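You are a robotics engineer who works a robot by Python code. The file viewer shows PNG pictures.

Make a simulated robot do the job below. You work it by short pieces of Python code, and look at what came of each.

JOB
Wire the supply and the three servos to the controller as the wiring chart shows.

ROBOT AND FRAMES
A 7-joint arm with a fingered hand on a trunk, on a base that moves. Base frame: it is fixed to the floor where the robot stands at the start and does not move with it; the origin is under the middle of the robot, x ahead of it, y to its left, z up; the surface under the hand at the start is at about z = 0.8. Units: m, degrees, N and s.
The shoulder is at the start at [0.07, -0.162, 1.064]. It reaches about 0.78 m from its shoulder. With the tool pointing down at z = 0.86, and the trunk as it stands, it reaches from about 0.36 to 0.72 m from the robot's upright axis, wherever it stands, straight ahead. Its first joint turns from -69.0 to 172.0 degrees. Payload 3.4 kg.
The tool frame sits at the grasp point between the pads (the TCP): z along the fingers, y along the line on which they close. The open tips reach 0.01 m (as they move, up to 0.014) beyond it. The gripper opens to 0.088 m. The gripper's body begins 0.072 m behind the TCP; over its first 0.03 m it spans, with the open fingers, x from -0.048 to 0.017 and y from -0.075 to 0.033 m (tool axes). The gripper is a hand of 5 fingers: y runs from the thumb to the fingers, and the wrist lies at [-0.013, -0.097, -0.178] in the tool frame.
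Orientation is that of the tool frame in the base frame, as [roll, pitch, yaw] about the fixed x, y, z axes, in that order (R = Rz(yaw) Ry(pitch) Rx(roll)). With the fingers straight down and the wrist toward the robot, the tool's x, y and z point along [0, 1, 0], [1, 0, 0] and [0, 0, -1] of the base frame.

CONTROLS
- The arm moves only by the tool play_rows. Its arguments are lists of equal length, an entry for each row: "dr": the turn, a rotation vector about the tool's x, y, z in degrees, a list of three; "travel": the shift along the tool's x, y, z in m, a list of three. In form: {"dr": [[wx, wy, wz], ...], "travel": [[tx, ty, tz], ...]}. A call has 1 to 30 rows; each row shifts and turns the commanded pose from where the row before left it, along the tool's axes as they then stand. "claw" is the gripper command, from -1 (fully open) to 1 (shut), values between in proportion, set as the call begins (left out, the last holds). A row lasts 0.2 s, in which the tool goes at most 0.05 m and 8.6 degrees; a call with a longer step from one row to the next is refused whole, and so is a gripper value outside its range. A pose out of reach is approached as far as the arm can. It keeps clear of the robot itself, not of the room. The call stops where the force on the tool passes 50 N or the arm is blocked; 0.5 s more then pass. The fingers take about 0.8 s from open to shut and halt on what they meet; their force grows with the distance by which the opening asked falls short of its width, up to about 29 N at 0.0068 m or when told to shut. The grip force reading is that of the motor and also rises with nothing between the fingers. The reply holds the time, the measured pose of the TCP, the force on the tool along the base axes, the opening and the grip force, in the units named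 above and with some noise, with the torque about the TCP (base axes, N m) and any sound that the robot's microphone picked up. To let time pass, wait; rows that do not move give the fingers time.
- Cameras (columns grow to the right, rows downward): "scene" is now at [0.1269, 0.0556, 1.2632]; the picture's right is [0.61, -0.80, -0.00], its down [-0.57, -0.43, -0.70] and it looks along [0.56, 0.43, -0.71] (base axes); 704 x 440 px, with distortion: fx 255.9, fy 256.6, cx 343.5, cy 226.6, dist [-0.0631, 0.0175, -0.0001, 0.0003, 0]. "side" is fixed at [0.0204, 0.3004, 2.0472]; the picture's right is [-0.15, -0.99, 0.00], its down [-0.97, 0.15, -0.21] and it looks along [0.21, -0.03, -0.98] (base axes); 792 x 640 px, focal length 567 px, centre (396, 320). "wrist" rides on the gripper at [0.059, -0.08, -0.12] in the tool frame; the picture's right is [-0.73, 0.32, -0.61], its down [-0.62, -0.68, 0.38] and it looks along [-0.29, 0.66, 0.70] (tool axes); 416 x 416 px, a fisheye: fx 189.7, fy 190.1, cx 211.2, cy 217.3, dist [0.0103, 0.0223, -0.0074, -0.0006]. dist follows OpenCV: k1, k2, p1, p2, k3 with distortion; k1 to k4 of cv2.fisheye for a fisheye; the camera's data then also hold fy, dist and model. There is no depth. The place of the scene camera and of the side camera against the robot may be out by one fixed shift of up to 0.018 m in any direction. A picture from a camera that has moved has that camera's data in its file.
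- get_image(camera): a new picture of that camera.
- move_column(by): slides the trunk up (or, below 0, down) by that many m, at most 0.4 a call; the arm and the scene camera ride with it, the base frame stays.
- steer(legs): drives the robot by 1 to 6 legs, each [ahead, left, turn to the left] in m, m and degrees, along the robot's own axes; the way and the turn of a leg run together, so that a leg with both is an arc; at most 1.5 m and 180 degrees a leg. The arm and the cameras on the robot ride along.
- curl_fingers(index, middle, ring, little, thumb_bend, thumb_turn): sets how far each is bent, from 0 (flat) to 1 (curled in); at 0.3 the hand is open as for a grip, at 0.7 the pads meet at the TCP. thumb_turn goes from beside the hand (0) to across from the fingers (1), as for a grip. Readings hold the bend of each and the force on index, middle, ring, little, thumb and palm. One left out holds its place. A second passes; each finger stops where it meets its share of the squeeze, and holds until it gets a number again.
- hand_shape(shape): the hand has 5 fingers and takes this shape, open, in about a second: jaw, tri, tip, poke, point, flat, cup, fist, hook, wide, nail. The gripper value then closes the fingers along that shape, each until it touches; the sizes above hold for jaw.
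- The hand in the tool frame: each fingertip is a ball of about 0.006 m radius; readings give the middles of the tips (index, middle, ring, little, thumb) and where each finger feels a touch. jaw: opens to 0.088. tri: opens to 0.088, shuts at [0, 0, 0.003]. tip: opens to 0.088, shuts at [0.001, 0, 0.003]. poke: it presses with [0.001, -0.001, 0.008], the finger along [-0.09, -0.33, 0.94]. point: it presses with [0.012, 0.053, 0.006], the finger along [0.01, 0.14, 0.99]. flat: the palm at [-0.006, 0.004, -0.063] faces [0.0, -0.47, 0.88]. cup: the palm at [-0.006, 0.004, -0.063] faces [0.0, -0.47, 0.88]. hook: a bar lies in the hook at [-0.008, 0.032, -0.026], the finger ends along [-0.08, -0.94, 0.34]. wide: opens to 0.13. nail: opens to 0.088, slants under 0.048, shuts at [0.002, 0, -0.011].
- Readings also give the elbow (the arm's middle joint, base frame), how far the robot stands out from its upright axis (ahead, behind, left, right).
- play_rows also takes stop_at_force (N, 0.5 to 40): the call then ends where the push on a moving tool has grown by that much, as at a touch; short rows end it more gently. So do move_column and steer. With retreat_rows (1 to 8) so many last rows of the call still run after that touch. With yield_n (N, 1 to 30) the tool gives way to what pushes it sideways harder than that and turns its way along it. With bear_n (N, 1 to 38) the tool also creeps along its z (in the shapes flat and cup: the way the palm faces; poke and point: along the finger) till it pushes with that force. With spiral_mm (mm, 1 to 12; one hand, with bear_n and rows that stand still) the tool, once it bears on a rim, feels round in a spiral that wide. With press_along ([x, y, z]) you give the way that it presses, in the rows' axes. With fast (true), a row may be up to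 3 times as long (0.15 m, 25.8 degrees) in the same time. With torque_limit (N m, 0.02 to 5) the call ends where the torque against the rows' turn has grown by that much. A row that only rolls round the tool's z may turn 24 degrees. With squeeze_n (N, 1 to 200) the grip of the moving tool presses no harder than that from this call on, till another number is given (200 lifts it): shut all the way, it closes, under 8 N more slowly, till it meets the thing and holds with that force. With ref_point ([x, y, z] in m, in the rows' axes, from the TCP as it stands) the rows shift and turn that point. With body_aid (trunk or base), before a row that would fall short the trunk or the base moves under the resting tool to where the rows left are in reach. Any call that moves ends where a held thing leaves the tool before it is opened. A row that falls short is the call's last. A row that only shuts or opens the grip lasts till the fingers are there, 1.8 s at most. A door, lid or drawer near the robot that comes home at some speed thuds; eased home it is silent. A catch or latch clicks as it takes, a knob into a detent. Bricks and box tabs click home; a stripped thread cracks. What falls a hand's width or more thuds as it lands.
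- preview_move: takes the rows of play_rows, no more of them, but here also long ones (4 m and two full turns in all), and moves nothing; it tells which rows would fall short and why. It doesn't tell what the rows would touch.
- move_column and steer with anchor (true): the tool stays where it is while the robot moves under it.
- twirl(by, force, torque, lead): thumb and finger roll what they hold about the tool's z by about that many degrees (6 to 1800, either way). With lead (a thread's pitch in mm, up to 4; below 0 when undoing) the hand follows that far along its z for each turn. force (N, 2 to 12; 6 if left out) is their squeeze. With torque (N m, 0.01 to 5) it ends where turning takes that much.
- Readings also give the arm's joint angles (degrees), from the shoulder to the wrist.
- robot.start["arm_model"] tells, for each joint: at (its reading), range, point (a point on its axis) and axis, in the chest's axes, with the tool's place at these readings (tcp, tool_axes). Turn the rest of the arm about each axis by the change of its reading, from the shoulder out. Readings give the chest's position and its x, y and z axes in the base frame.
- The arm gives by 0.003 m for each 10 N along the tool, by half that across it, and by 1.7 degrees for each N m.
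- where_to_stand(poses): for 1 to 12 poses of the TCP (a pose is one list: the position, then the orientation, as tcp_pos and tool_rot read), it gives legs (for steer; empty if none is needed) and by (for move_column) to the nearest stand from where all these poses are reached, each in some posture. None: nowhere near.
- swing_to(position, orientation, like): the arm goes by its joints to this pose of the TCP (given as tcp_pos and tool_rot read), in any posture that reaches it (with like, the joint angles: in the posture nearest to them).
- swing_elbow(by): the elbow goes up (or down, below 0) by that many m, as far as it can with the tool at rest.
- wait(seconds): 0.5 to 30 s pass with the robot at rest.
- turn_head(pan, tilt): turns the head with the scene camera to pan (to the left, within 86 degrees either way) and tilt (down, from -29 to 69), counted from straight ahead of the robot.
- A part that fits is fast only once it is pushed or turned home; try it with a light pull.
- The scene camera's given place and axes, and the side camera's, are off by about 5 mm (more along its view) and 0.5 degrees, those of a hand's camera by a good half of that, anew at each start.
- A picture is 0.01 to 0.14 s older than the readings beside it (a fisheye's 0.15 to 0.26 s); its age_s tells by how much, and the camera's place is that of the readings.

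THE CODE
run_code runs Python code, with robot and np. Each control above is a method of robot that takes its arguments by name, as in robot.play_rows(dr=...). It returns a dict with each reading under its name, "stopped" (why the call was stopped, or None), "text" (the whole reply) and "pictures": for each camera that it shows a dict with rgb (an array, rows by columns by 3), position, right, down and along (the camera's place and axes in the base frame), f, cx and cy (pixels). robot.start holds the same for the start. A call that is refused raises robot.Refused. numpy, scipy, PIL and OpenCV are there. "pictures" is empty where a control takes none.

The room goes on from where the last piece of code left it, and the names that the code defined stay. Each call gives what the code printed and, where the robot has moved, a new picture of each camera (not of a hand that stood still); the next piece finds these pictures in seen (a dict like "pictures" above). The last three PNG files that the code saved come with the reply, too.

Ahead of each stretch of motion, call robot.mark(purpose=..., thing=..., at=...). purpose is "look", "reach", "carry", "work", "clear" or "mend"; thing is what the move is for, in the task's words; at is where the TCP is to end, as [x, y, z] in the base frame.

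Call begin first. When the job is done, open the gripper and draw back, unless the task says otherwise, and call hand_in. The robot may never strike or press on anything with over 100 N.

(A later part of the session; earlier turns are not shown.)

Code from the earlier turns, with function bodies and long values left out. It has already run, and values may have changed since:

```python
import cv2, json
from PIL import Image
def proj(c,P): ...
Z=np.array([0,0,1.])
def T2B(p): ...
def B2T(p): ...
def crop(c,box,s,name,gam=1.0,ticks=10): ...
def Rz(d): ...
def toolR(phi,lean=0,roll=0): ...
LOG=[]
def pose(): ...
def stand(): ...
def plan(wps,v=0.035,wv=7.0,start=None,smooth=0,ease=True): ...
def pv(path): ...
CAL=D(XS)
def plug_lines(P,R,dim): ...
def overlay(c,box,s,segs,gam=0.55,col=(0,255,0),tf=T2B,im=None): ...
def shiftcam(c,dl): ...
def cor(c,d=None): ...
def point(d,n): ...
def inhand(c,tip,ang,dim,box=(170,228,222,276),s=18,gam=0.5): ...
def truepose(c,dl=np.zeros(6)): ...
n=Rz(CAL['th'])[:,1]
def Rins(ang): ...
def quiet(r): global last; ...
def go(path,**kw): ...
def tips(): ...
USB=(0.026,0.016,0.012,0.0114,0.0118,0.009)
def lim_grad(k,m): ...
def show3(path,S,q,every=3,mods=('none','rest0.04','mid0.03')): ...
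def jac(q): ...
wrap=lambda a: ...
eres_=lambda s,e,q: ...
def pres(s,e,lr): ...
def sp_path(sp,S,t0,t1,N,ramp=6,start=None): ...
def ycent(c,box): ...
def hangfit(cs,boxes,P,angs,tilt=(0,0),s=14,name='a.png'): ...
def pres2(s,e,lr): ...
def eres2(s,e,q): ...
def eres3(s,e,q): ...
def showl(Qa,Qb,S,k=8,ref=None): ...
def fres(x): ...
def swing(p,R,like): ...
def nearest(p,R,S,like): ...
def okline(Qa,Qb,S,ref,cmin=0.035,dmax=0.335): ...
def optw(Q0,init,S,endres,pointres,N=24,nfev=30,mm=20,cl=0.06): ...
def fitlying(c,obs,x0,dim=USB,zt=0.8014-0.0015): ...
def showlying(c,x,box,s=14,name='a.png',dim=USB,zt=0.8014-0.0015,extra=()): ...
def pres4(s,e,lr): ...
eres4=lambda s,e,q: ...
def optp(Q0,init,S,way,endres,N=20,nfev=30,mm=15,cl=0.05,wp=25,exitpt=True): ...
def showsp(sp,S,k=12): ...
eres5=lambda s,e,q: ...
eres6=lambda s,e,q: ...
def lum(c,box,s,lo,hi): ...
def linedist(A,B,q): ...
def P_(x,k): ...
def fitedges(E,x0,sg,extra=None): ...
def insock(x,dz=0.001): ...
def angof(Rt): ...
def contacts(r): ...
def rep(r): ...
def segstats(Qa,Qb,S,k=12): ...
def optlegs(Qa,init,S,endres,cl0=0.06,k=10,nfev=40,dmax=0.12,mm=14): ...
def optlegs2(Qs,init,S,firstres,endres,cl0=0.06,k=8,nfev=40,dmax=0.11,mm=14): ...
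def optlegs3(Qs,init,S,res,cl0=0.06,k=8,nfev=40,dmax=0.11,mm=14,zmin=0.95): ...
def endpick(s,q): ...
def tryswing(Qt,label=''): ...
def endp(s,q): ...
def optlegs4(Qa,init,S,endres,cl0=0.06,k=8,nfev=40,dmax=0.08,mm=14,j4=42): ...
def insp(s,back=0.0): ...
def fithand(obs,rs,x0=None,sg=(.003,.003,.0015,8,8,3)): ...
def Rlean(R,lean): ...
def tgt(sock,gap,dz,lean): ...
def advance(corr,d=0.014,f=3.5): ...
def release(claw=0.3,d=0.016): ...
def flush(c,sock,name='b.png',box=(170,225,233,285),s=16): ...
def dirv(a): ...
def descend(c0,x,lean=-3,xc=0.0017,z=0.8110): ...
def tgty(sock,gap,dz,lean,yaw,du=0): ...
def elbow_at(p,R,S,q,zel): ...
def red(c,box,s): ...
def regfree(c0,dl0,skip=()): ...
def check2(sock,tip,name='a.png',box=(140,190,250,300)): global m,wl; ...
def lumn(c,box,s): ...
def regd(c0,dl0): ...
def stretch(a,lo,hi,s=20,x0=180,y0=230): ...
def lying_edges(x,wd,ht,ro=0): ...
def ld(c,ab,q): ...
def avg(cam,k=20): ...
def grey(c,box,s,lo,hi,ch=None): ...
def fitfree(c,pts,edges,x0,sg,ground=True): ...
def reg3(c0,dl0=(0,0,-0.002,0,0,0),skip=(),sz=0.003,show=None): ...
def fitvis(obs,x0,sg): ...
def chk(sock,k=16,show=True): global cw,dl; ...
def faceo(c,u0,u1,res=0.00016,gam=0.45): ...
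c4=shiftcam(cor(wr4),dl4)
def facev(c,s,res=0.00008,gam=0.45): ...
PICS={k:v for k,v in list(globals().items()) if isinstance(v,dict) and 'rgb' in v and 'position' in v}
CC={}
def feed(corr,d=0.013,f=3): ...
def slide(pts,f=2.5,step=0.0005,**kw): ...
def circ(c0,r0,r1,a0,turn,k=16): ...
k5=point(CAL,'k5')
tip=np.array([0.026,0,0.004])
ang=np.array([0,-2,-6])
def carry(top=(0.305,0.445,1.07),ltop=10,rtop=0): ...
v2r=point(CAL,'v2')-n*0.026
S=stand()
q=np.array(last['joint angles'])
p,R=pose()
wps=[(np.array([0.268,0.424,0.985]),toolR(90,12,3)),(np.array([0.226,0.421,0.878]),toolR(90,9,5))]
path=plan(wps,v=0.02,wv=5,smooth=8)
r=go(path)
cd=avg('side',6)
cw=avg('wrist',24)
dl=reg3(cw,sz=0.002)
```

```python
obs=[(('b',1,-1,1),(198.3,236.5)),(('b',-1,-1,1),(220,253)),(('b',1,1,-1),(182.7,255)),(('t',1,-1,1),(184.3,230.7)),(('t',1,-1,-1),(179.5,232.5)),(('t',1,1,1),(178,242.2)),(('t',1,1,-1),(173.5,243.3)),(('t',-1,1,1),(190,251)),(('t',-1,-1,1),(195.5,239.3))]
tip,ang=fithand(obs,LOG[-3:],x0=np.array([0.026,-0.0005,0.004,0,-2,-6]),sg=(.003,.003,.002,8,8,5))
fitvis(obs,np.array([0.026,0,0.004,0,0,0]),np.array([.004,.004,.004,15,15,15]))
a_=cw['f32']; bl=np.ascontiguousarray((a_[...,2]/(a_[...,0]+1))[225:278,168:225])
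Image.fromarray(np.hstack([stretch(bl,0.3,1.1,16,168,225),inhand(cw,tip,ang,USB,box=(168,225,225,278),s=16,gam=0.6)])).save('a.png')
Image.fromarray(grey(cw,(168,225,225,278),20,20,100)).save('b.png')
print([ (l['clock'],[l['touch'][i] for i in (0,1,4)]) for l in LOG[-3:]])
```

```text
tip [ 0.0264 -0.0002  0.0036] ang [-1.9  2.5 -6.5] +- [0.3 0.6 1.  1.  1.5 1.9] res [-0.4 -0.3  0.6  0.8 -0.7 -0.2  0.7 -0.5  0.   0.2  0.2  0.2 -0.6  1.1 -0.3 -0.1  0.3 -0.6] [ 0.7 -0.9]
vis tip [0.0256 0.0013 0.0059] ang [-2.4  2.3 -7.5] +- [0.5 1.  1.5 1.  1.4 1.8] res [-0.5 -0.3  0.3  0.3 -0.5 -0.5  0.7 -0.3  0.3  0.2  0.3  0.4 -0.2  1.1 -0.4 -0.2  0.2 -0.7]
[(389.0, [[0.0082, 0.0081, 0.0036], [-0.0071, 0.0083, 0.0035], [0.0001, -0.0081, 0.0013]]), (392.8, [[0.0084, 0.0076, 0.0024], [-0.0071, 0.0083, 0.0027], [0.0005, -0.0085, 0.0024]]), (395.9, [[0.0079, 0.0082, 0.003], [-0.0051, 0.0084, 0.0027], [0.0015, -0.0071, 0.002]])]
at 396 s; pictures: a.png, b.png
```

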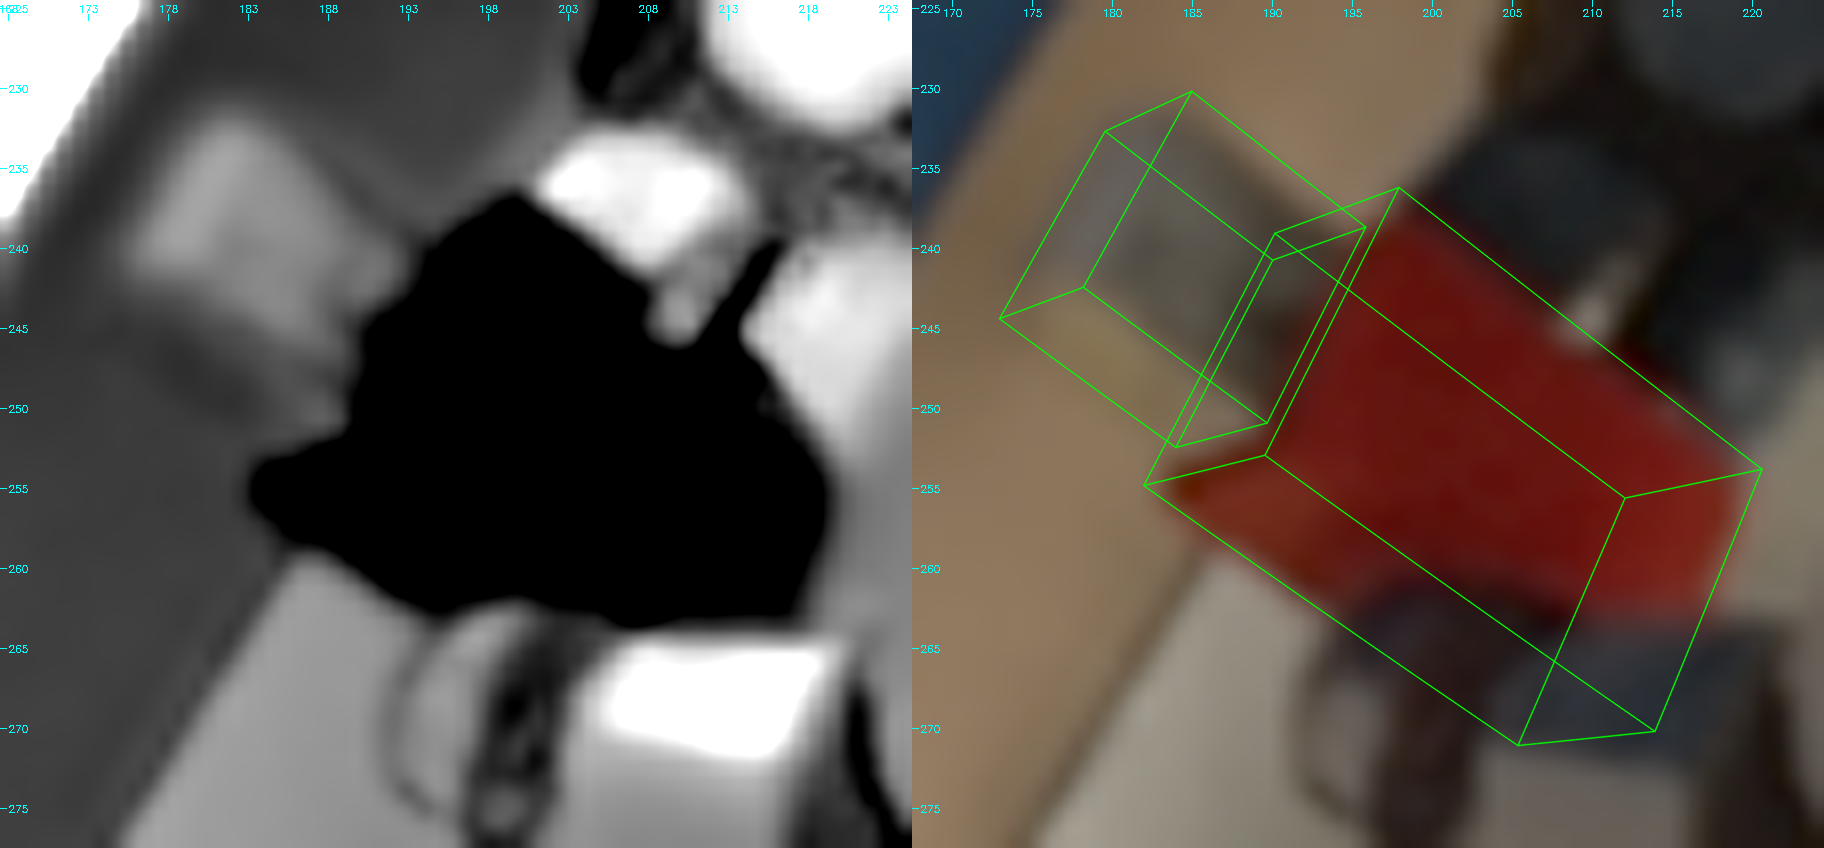

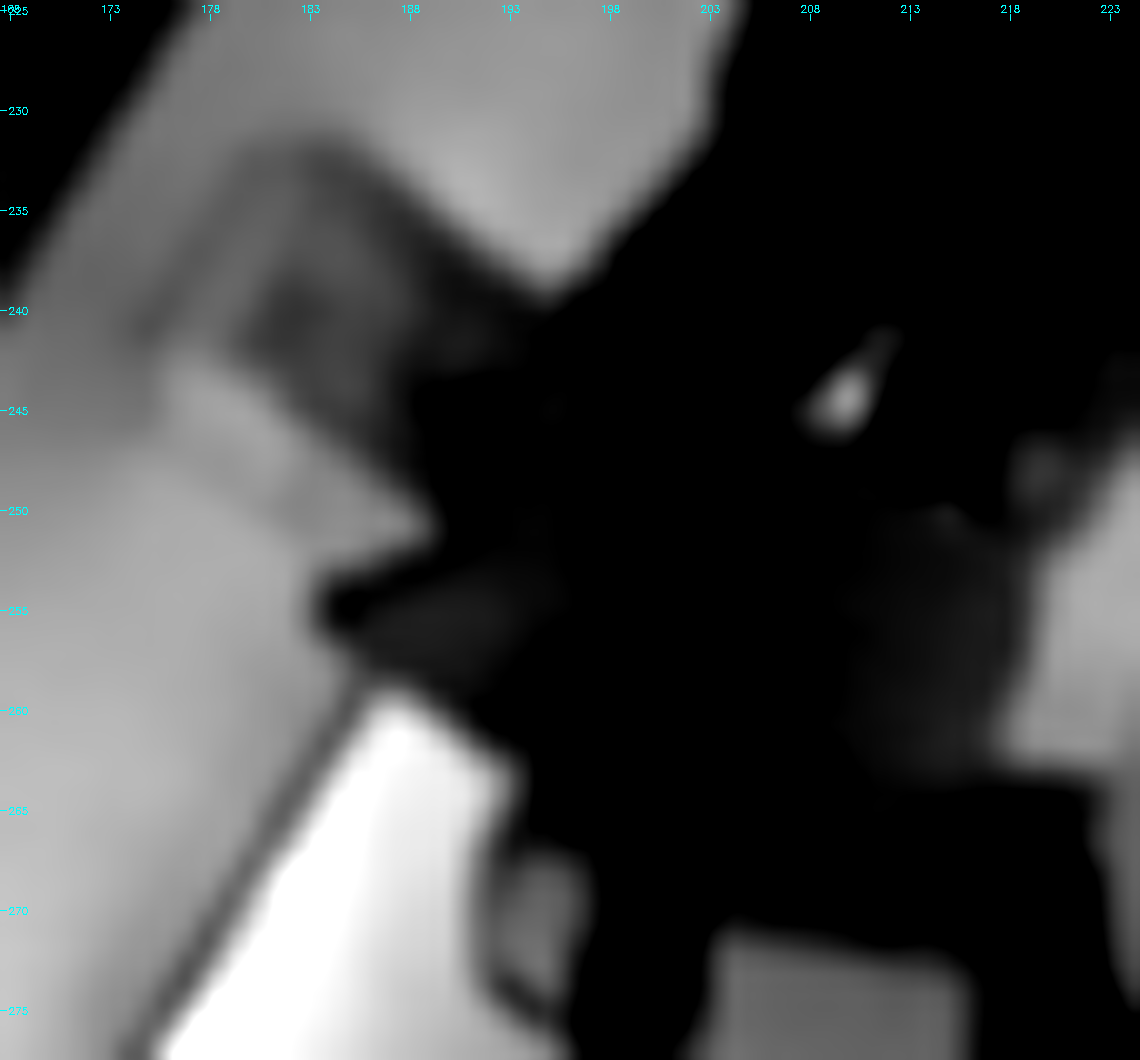

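```python
tip=np.array([0.026,0.0003,0.0045]); ang=np.array([-1,1.2,-6.3]); Ri=Rins(ang); p,R=pose(); off=p-truepose(cw,dl)[0]; print(off)
off=np.array([off[0],off[1],off[2]-0.0015])
pg,Rg=tgt('k5',0.0040,-0.0004,0)
path=plan([tgt('k5',0.0075,0.012,4),tgt('k5',0.0075,0.0,1.5),(pg,Rg)],v=0.008,wv=3,smooth=3)
show3(path,stand(),np.array(last['joint angles']),0,('none',))
r=go(path); rep(r); tips(); e=chk('k5',24)
```

```text
[-0.0004 -0.0012  0.0014]
none min room 0.020 self 0.156 lead 0.038 0.107 at [6 6 1 0] margin 22 at 6 err 0.000 end [ 78.   9. 125. 111. -38. -43. -56.] [-0.05  0.54  1.14]
t 397.6 stop  p [0.2237 0.4211 0.8351] phi 89.5 zdir [-0.115 -0.02  -0.993] F [-0.2 -0.1 -0.2] w 0.0111 gf 12.3
   q [78.0, 9.3, 124.4, 110.9, -38.9, -43.2, -55.0] el [-0.053  0.54   1.144] stand [-0.283  0.178 90.046  1.221]
    [] T [0.01 0.01 0.02] [[0.0078, 0.0112, 0.0022], [-0.0059, 0.0116, 0.0032], [-0.0004, -0.0127, 0.0012]] [4.8, 5.4, 0.0, 0.0, 10.2, 0.0] mF 
   tips [0.0078, 0.0112, 0.0022] [-0.0004, -0.0127, 0.0012] touch [[0.0078, 0.0081, 0.0024], [-0.0071, 0.0078, 0.0026], None, None, [0.0004, -0.008, 0.0024]] [4.8, 5.4, 0.0, 0.0, 10.2, 0.0]
[-1.54 -0.9  -2.22 -0.03 -0.23 -0.11] [0.26 0.2  0.29] TCP [0.2237 0.4188 0.8331] raw [0.2249 0.4199 0.8351] [('CtF', -0.3), ('CtB', 0.2), ('CtR', 0.2), ('V1tF', -0.3), ('V1tB', -0.0), ('V1tL', -0.0), ('V1tR', -0.0), ('V1vFL', -0.5), ('V1vBL', 0.2), ('V2tF', -0.0), ('V2tB', -0.0), ('V2tL', 0.1), ('V2tR', -0.8), ('V2vFL', -0.4), ('V2vBL', 0.1), ('V3tF', 0.1), ('V3tB', -0.1), ('V3tL', 0.1), ('V3tR', 0.6)]
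tip-socket (u,w,z) [ 0.8 -5.1 -1.6] plug roll,pitch(down),yaw(left) [ 0.  -0.  -0.1] off [0.  2.3 2. ]
at 398 s; pictures: scene, wrist, side, a.png
```

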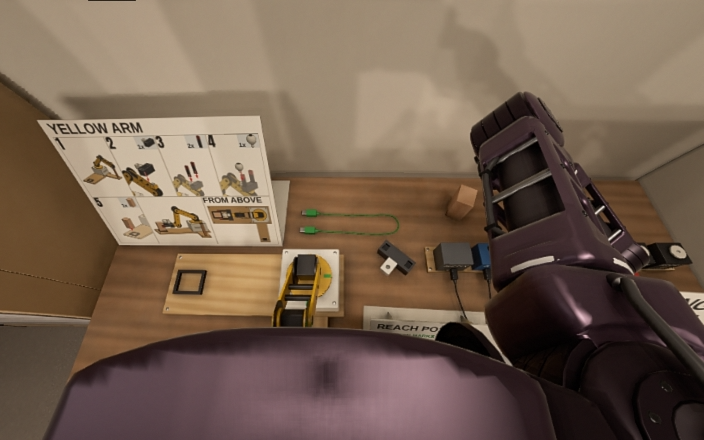

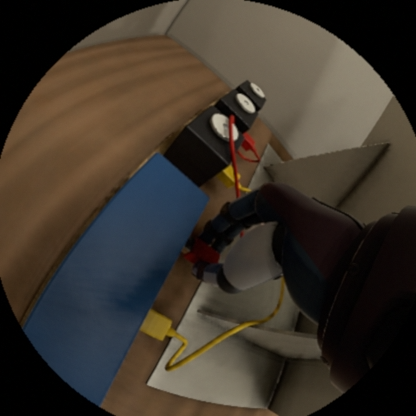

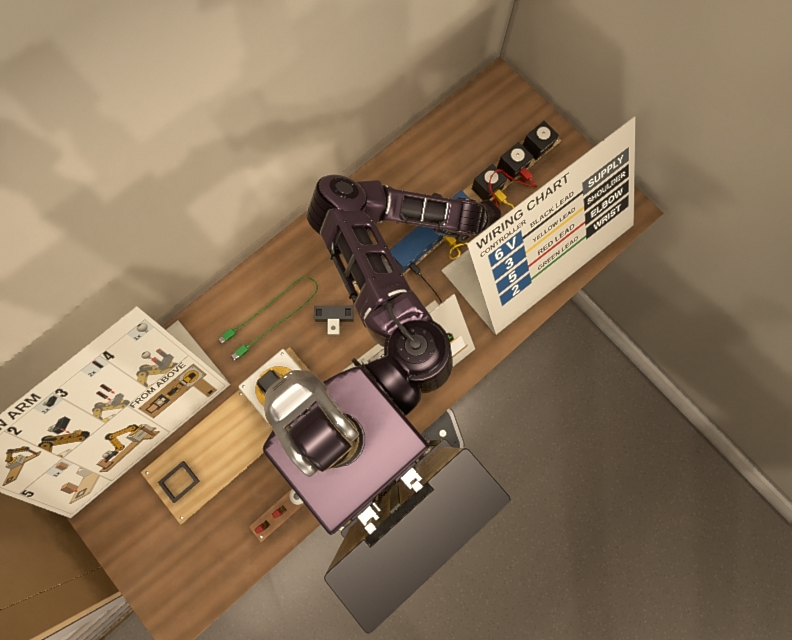

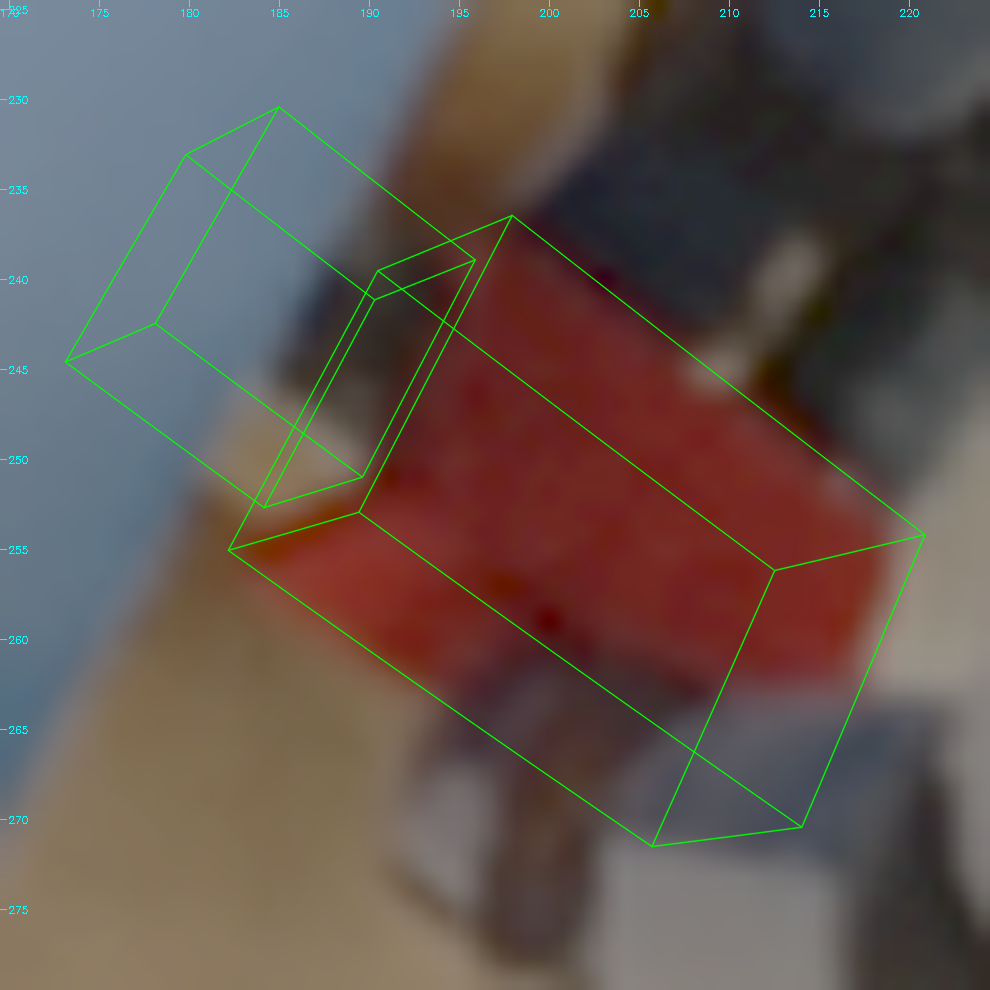

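```python
def gauge(sock,name='b.png',s=14):
    c_=shiftcam(cor(cw),dl); P_k=point(CAL,sock)-n*0.013; q_=proj(c_,T2B(P_k)[None])[0].astype(int); bx=np.array([q_[0]-25,q_[1]-25,q_[0]+35,q_[1]+30])
    Image.fromarray(np.hstack([crop(cw,bx,s,None,gam=0.5,ticks=5),overlay(c_,bx,s,plug_lines(P_k,Rz(90+CAL['th']),USB),gam=0.5)])).save(name)
p,R=pose(); c1=np.array([-0.0010,0,0.0013])
r=go([(p,R),(p+c1*0.7+n*0.001,R),(p+c1+n*0.0024,R)],stop_at_force=2.5); rep(r); e=chk('k5',24,False); gauge('k3')
```

```text
t 398.9 stop  p [0.2215 0.4216 0.8366] phi 89.5 zdir [-0.115 -0.02  -0.993] F [ 0.2 -1.4 -0.3] w 0.0123 gf 11.9
   q [78.5, 9.0, 124.3, 111.0, -39.4, -42.8, -54.7] el [-0.054  0.538  1.145] stand [-0.283  0.178 90.046  1.221]
    [] T [0.01 0.01 0.01] [[0.0067, 0.0113, 0.003], [-0.0078, 0.0111, 0.002], [0.0006, -0.0127, 0.002]] [4.9, 5.9, 0.0, 0.0, 10.8, 0.1] mF 
[-2.1   0.89 -1.88  0.02 -0.24  0.07] [0.26 0.2  0.29] TCP [0.2227 0.4226 0.8344] raw [0.2241 0.4216 0.8361] [('CtF', -0.2), ('CtB', 0.3), ('CtR', 0.1), ('V1tF', -0.1), ('V1tB', -0.1), ('V1tL', 0.2), ('V1tR', -0.4), ('V1vFL', -0.4), ('V1vBL', 0.5), ('V2tF', -0.1), ('V2tB', -0.1), ('V2tL', 0.1), ('V2tR', -0.7), ('V2vFL', -0.4), ('V2vBL', 0.1), ('V3tF', 0.1), ('V3tB', -0.0), ('V3tL', 0.2), ('V3tR', 0.5)]
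tip-socket (u,w,z) [-0.3 -1.4 -0.4] plug roll,pitch(down),yaw(left) [ 0.   0.  -0.1] off [-1.1 -1.1  2.2]
at 399 s; pictures: scene, wrist, side, b.png
```

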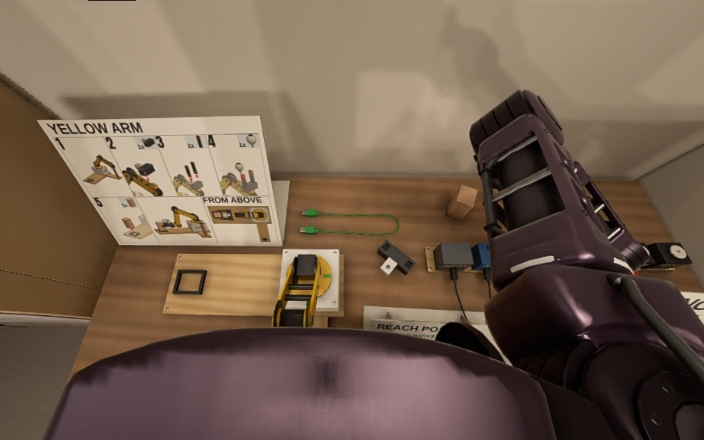

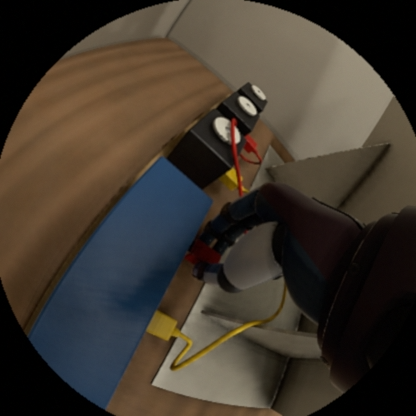

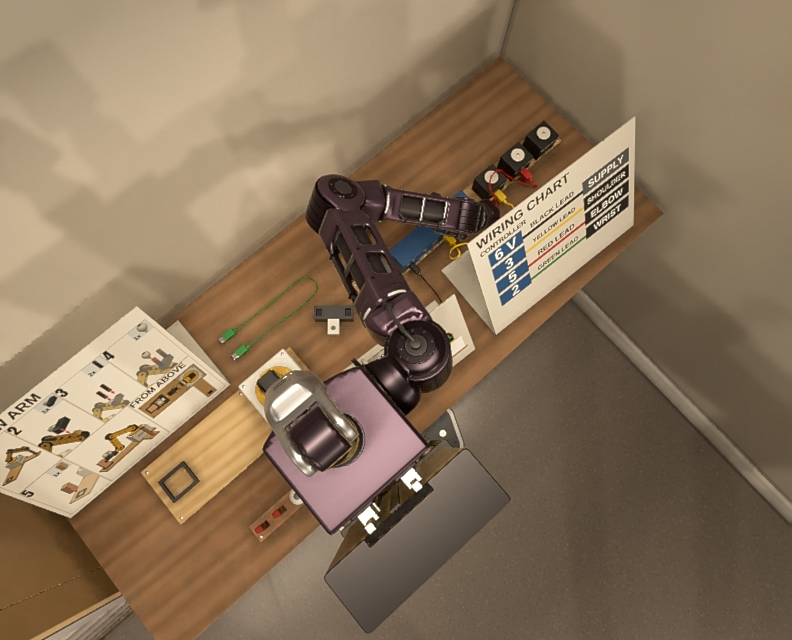

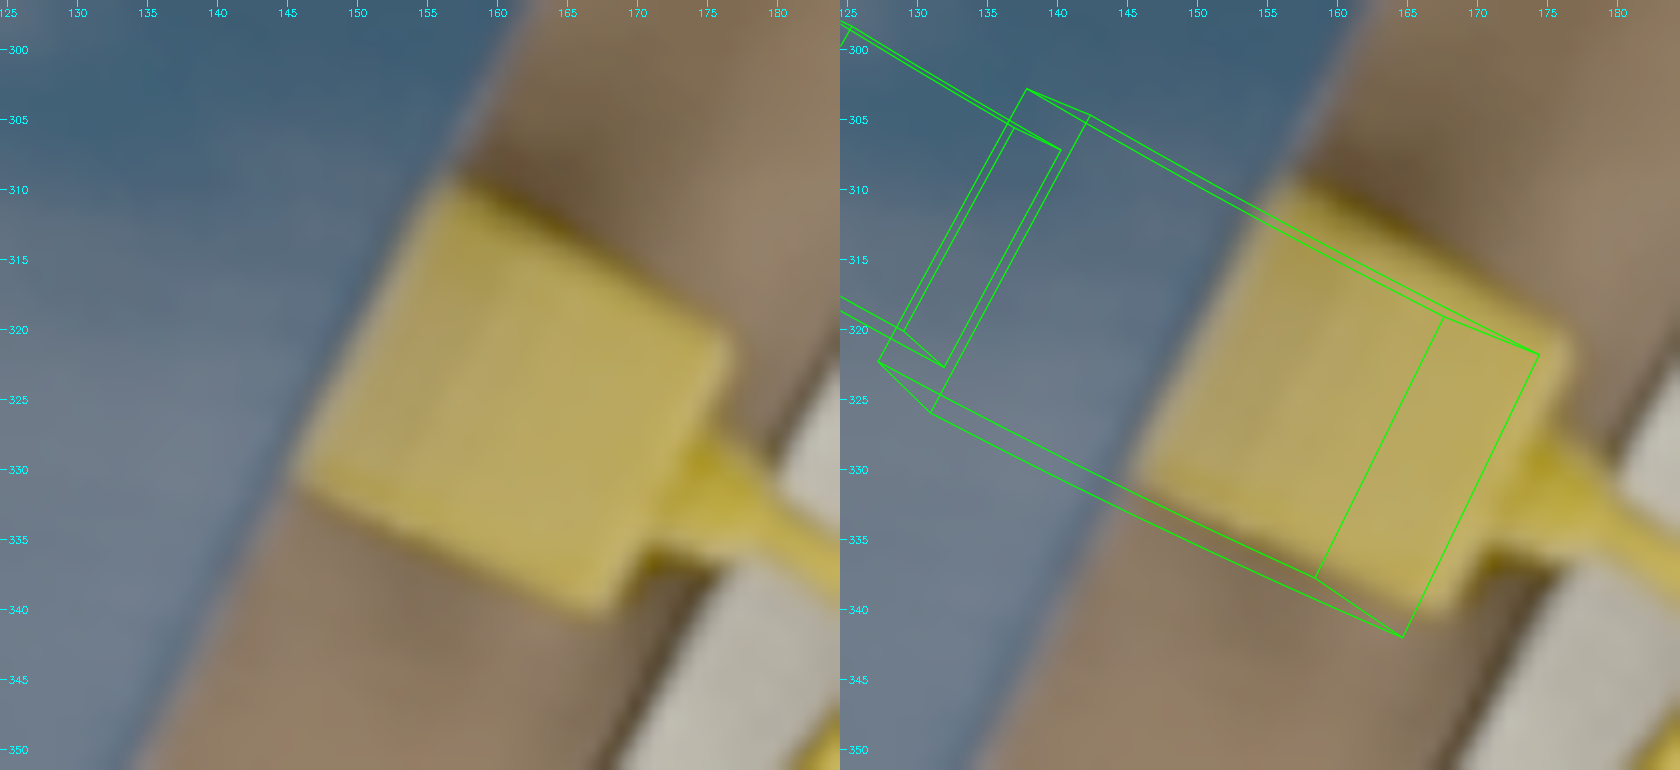

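```python
ims=[]
for k in ('wl_j','wl_k','wv1','wy','wr_','wr2_','wr3_','wb4'):
    pic=PICS[k]; print(k,B2T(pic['position']).round(3),pic.get('st'),proj(pic,T2B(point(CAL,'k3')-n*0.013)[None])[0].round())
def facek(c,res=0.00013,gam=0.5):
    P0=point(CAL,'k3'); us=np.arange(-0.135,0.10,res); zs=np.arange(0.036,-0.024,-res); uu,zz=np.meshgrid(us,zs)
    ex=Rz(CAL['th'])[:,0]; P=P0+uu.ravel()[:,None]*ex+zz.ravel()[:,None]*Z
    q=proj(c,T2B(P)).astype(np.float32); im=cv2.remap(c['rgb'],q[:,0].reshape(uu.shape),q[:,1].reshape(uu.shape),cv2.INTER_CUBIC); im=(255*(im/255.)**gam).astype(np.uint8)
    px_=lambda a,b:(int((a+0.135)/res),int((0.036-b)/res))
    for s_ in ('k1','k2','k3','k4','k5'):
        d_=(point(CAL,s_)-P0)@ex; cv2.rectangle(im,px_(d_-0.008,0.0065),px_(d_+0.008,-0.0065),(255,0,255),1)
    cv2.rectangle(im,px_(CAL['c0']-CAL['k1']-2*CAL['kp'],CAL['hc']-CAL['zs']),px_(CAL['c1']-CAL['k1']-2*CAL['kp'],CAL['hb']-CAL['zs']),(0,255,0),1)
    return im
Image.fromarray(facek(c4)).save('a.png')
for k in PICS:
    pic=PICS[k]
    if pic['rgb'].shape[1]==416 and k not in('t','t_','cwc','c4'):
        d_=B2T(pic['position'])-point(CAL,'k4')
        if d_[1]<-0.02 and np.linalg.norm(d_)<0.45: print('front view',k,d_.round(2))
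```

```text
wl_j [0.077 0.492 0.958] 3 [202. 258.]
wl_k [0.078 0.484 0.956] 3 [196. 254.]
wv1 [0.213 0.479 1.128] 3 [316.  83.]
wy [-0.146  0.597  1.06 ] 3 [256. 229.]
wr_ [0.143 0.575 0.969] 4 [ 91. 474.]
wr2_ [0.139 0.575 0.934] 4 [109. 503.]
wr3_ [0.138 0.575 0.933] 4 [111. 504.]
wb4 [0.139 0.447 1.3  ] 3 [220. 156.]
front view wr0 [ 0.22 -0.26  0.26]
front view wr3 [ 0.16 -0.05  0.41]
front view wr4 [ 0.16 -0.08  0.17]
front view wy7 [-0.17 -0.14  0.38]
at 399 s; pictures: a.png
```

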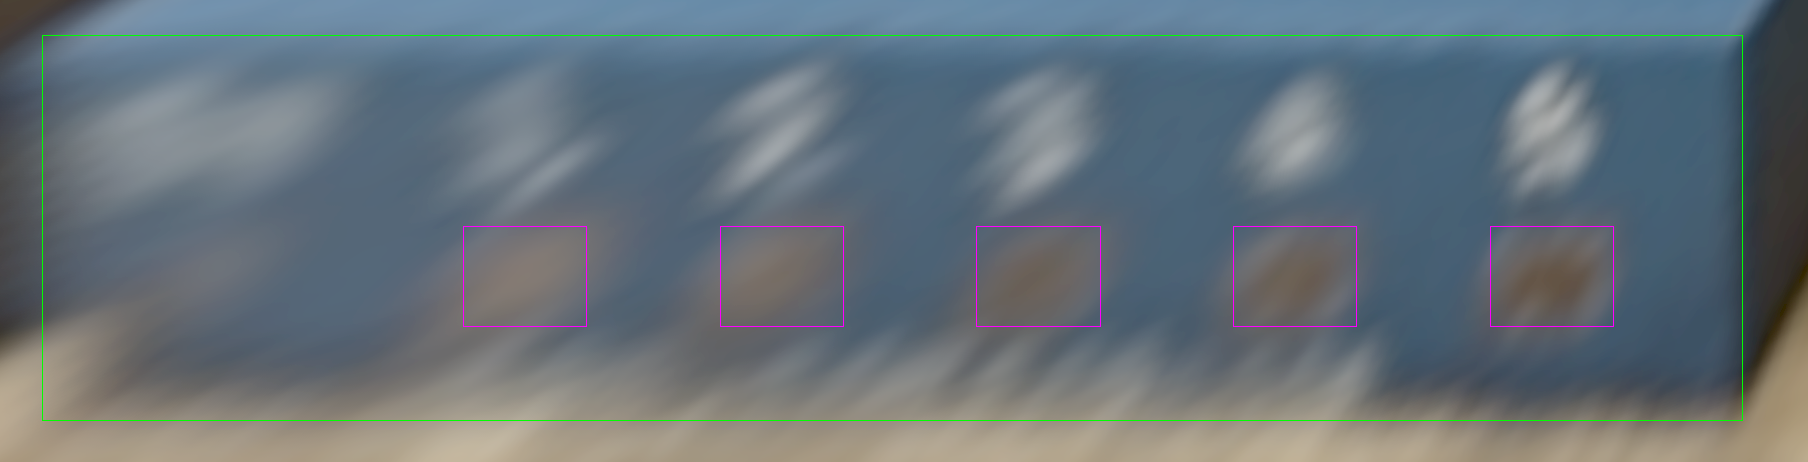

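```python
P3=point(CAL,'k3')-n*0.013; ims=[]
for k in ('wl_k','wl_j'):
    pic=PICS[k]; d_=reg3(pic,sz=0.002); CC[k]=shiftcam(cor(pic),d_); q_=proj(CC[k],T2B(P3)[None])[0].astype(int); bx=np.array([q_[0]-18,q_[1]-22,q_[0]+34,q_[1]+26])
    ims.append(np.vstack([crop(pic,bx,15,None,gam=0.5,ticks=5),overlay(CC[k],bx,15,plug_lines(P3,Rz(90+CAL['th']),USB),gam=0.5)]))
Image.fromarray(np.hstack(ims)).save('a.png')
dl=reg3(cw,sz=0.002,show=((20,90,290,416),5,'b.png'))
```

```text
[-4.04  1.16 -3.12  0.01 -0.5   0.01] [0.65 0.2  0.35] TCP [0.1571 0.4318 0.833 ] raw [0.1601 0.4306 0.8354] [('CtF', -0.1), ('CtB', 0.1), ('CtR', -0.2), ('V1tF', -0.3), ('V1tB', 0.2), ('V1tL', 0.1), ('V1vFL', -0.2), ('V1vBL', 0.3), ('V2tF', -0.1), ('V2tB', 0.1), ('V2tL', 0.6), ('V2tR', 0.7), ('V3tF', 0.0), ('V3tB', -0.1), ('V3tL', -0.5)]
[-2.19  0.17 -3.25  0.   -0.44  0.12] [0.66 0.2  0.37] TCP [0.1581 0.4385 0.8344] raw [0.1593 0.4382 0.837 ] [('CtF', -0.0), ('CtB', 0.2), ('CtR', -0.2), ('V1tF', -0.4), ('V1tB', 0.2), ('V1tL', 0.2), ('V1tR', 0.3), ('V1vFL', -0.3), ('V1vBL', 0.3), ('V2tF', -0.1), ('V2tB', 0.1), ('V2tL', 0.3), ('V2tR', 0.8), ('V3tF', -0.2), ('V3tB', -0.0), ('V3tL', -0.3)]
[-2.1   0.89 -1.88  0.02 -0.24  0.07] [0.26 0.2  0.29] TCP [0.2227 0.4226 0.8344] raw [0.2241 0.4216 0.8361] [('CtF', -0.2), ('CtB', 0.3), ('CtR', 0.1), ('V1tF', -0.1), ('V1tB', -0.1), ('V1tL', 0.2), ('V1tR', -0.4), ('V1vFL', -0.4), ('V1vBL', 0.5), ('V2tF', -0.1), ('V2tB', -0.1), ('V2tL', 0.1), ('V2tR', -0.7), ('V2vFL', -0.4), ('V2vBL', 0.1), ('V3tF', 0.1), ('V3tB', -0.0), ('V3tL', 0.2), ('V3tR', 0.5)]
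at 399 s; pictures: a.png, b.png
```

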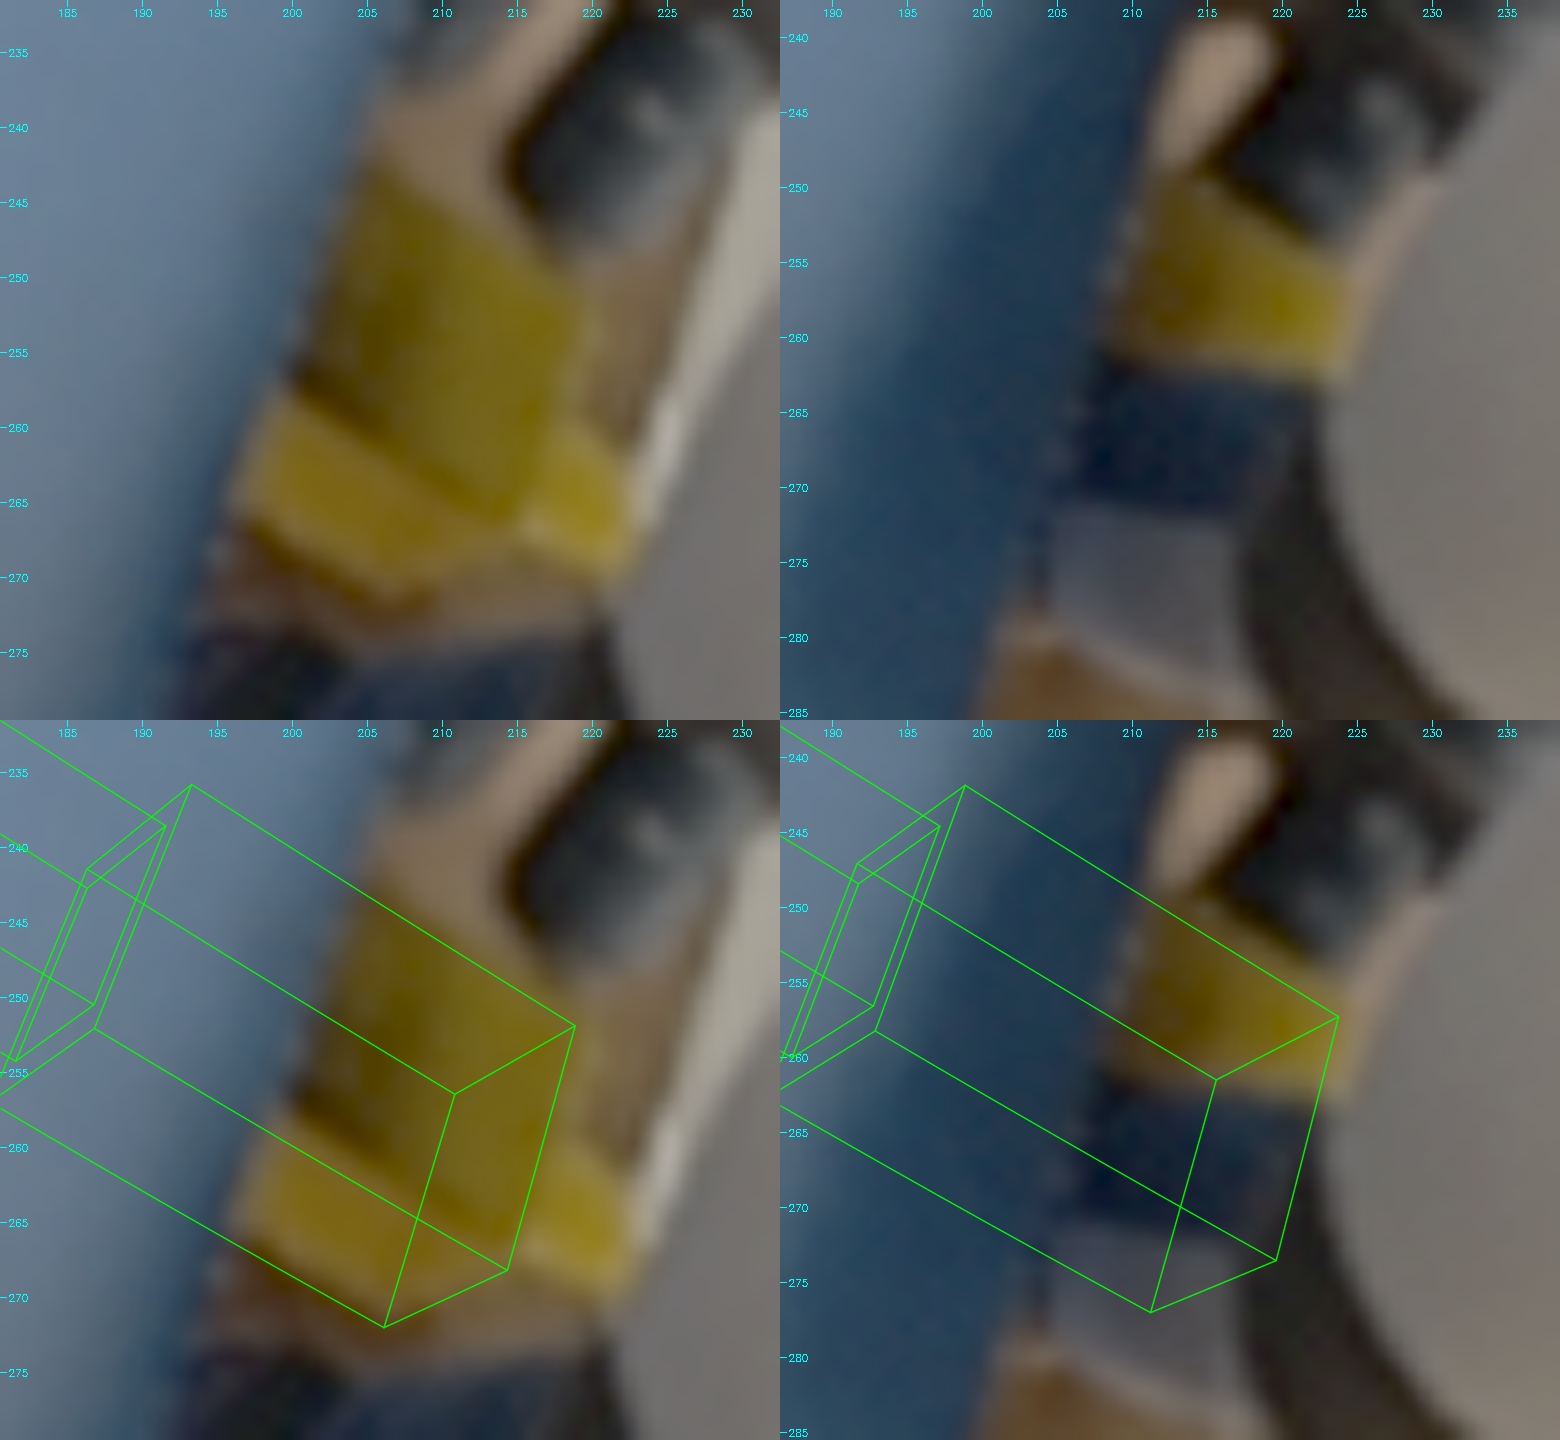

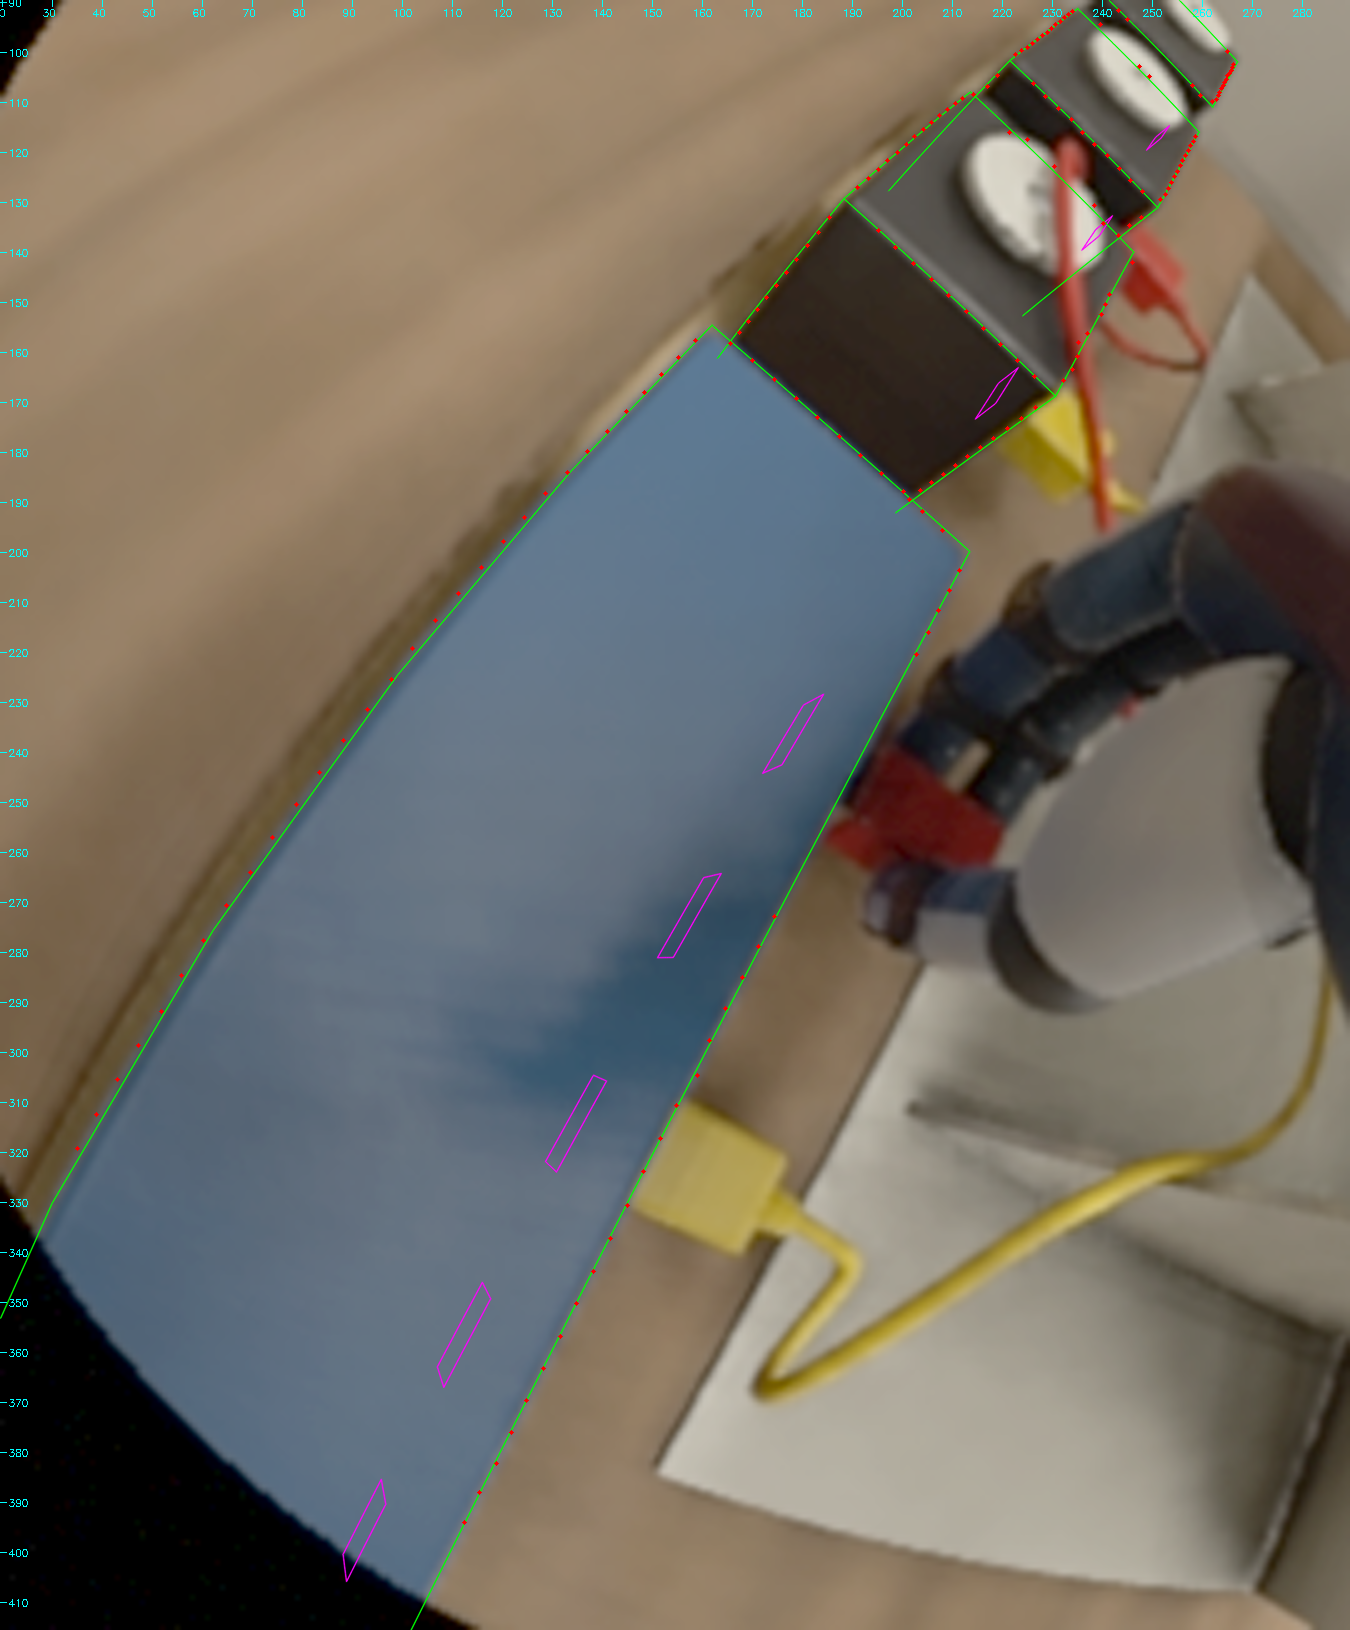

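```python
robot.mark(purpose="work",thing="red lead's plug into controller port 5",at=T2B(pose()[0]+n*0.013).tolist())
p,R=pose(); p1=p+np.array([0.0012,0,0.0005])-n*0.0003
r=go([(p,R),(p1,R),(p1,R)]+[(p1+n*x,R) for x in np.arange(0.001,0.012,0.0015)],stop_at_force=3); rep(r); tips(); e=chk('k5',24)
```

```text
t 400.4 stop stopped in row 5: the force on the tool  p [0.2225 0.4223 0.8365] phi 89.5 zdir [-0.113 -0.023 -0.993] F [ 0.2 -1.7  0.9] w 0.0121 gf 11.9
   q [79.2, 9.6, 124.9, 110.6, -39.3, -41.8, -55.6] el [-0.053  0.538  1.151] stand [-0.283  0.177 90.046  1.223]
    [] T [ 0.01 -0.02 -0.04] [[0.0067, 0.0113, 0.003], [-0.0069, 0.0109, 0.0029], [-0.0002, -0.0119, 0.0018]] [5.0, 5.7, 0.0, 0.0, 10.2, 0.0] mF 
   tips [0.0067, 0.0113, 0.003] [-0.0002, -0.0119, 0.0018] touch [[0.0076, 0.0077, 0.0023], [-0.0067, 0.0076, 0.0023], None, None, [0.0004, -0.0084, 0.0019]] [5.0, 5.7, 0.0, 0.0, 10.2, 0.0]
[-0.86  0.68 -1.49  0.01 -0.17  0.05] [0.27 0.2  0.29] TCP [0.2241 0.4239 0.8353] raw [0.2245 0.4231 0.8366] [('CtF', -0.2), ('CtB', 0.3), ('CtR', 0.2), ('V1tF', -0.3), ('V1tB', -0.1), ('V1tL', 0.1), ('V1tR', -0.7), ('V1vFL', -0.4), ('V1vBL', 0.6), ('V2tF', 0.0), ('V2tB', -0.0), ('V2tL', 0.4), ('V2tR', -0.4), ('V2vFL', -0.3), ('V2vBL', 0.3), ('V3tF', 0.1), ('V3tB', -0.0), ('V3tL', 0.4)]
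tip-socket (u,w,z) [ 1.1 -0.1  0.5] plug roll,pitch(down),yaw(left) [ 0.1  0.  -0.1] off [-1.6 -1.6  1.2]
at 400 s; pictures: scene, wrist, side, a.png
```

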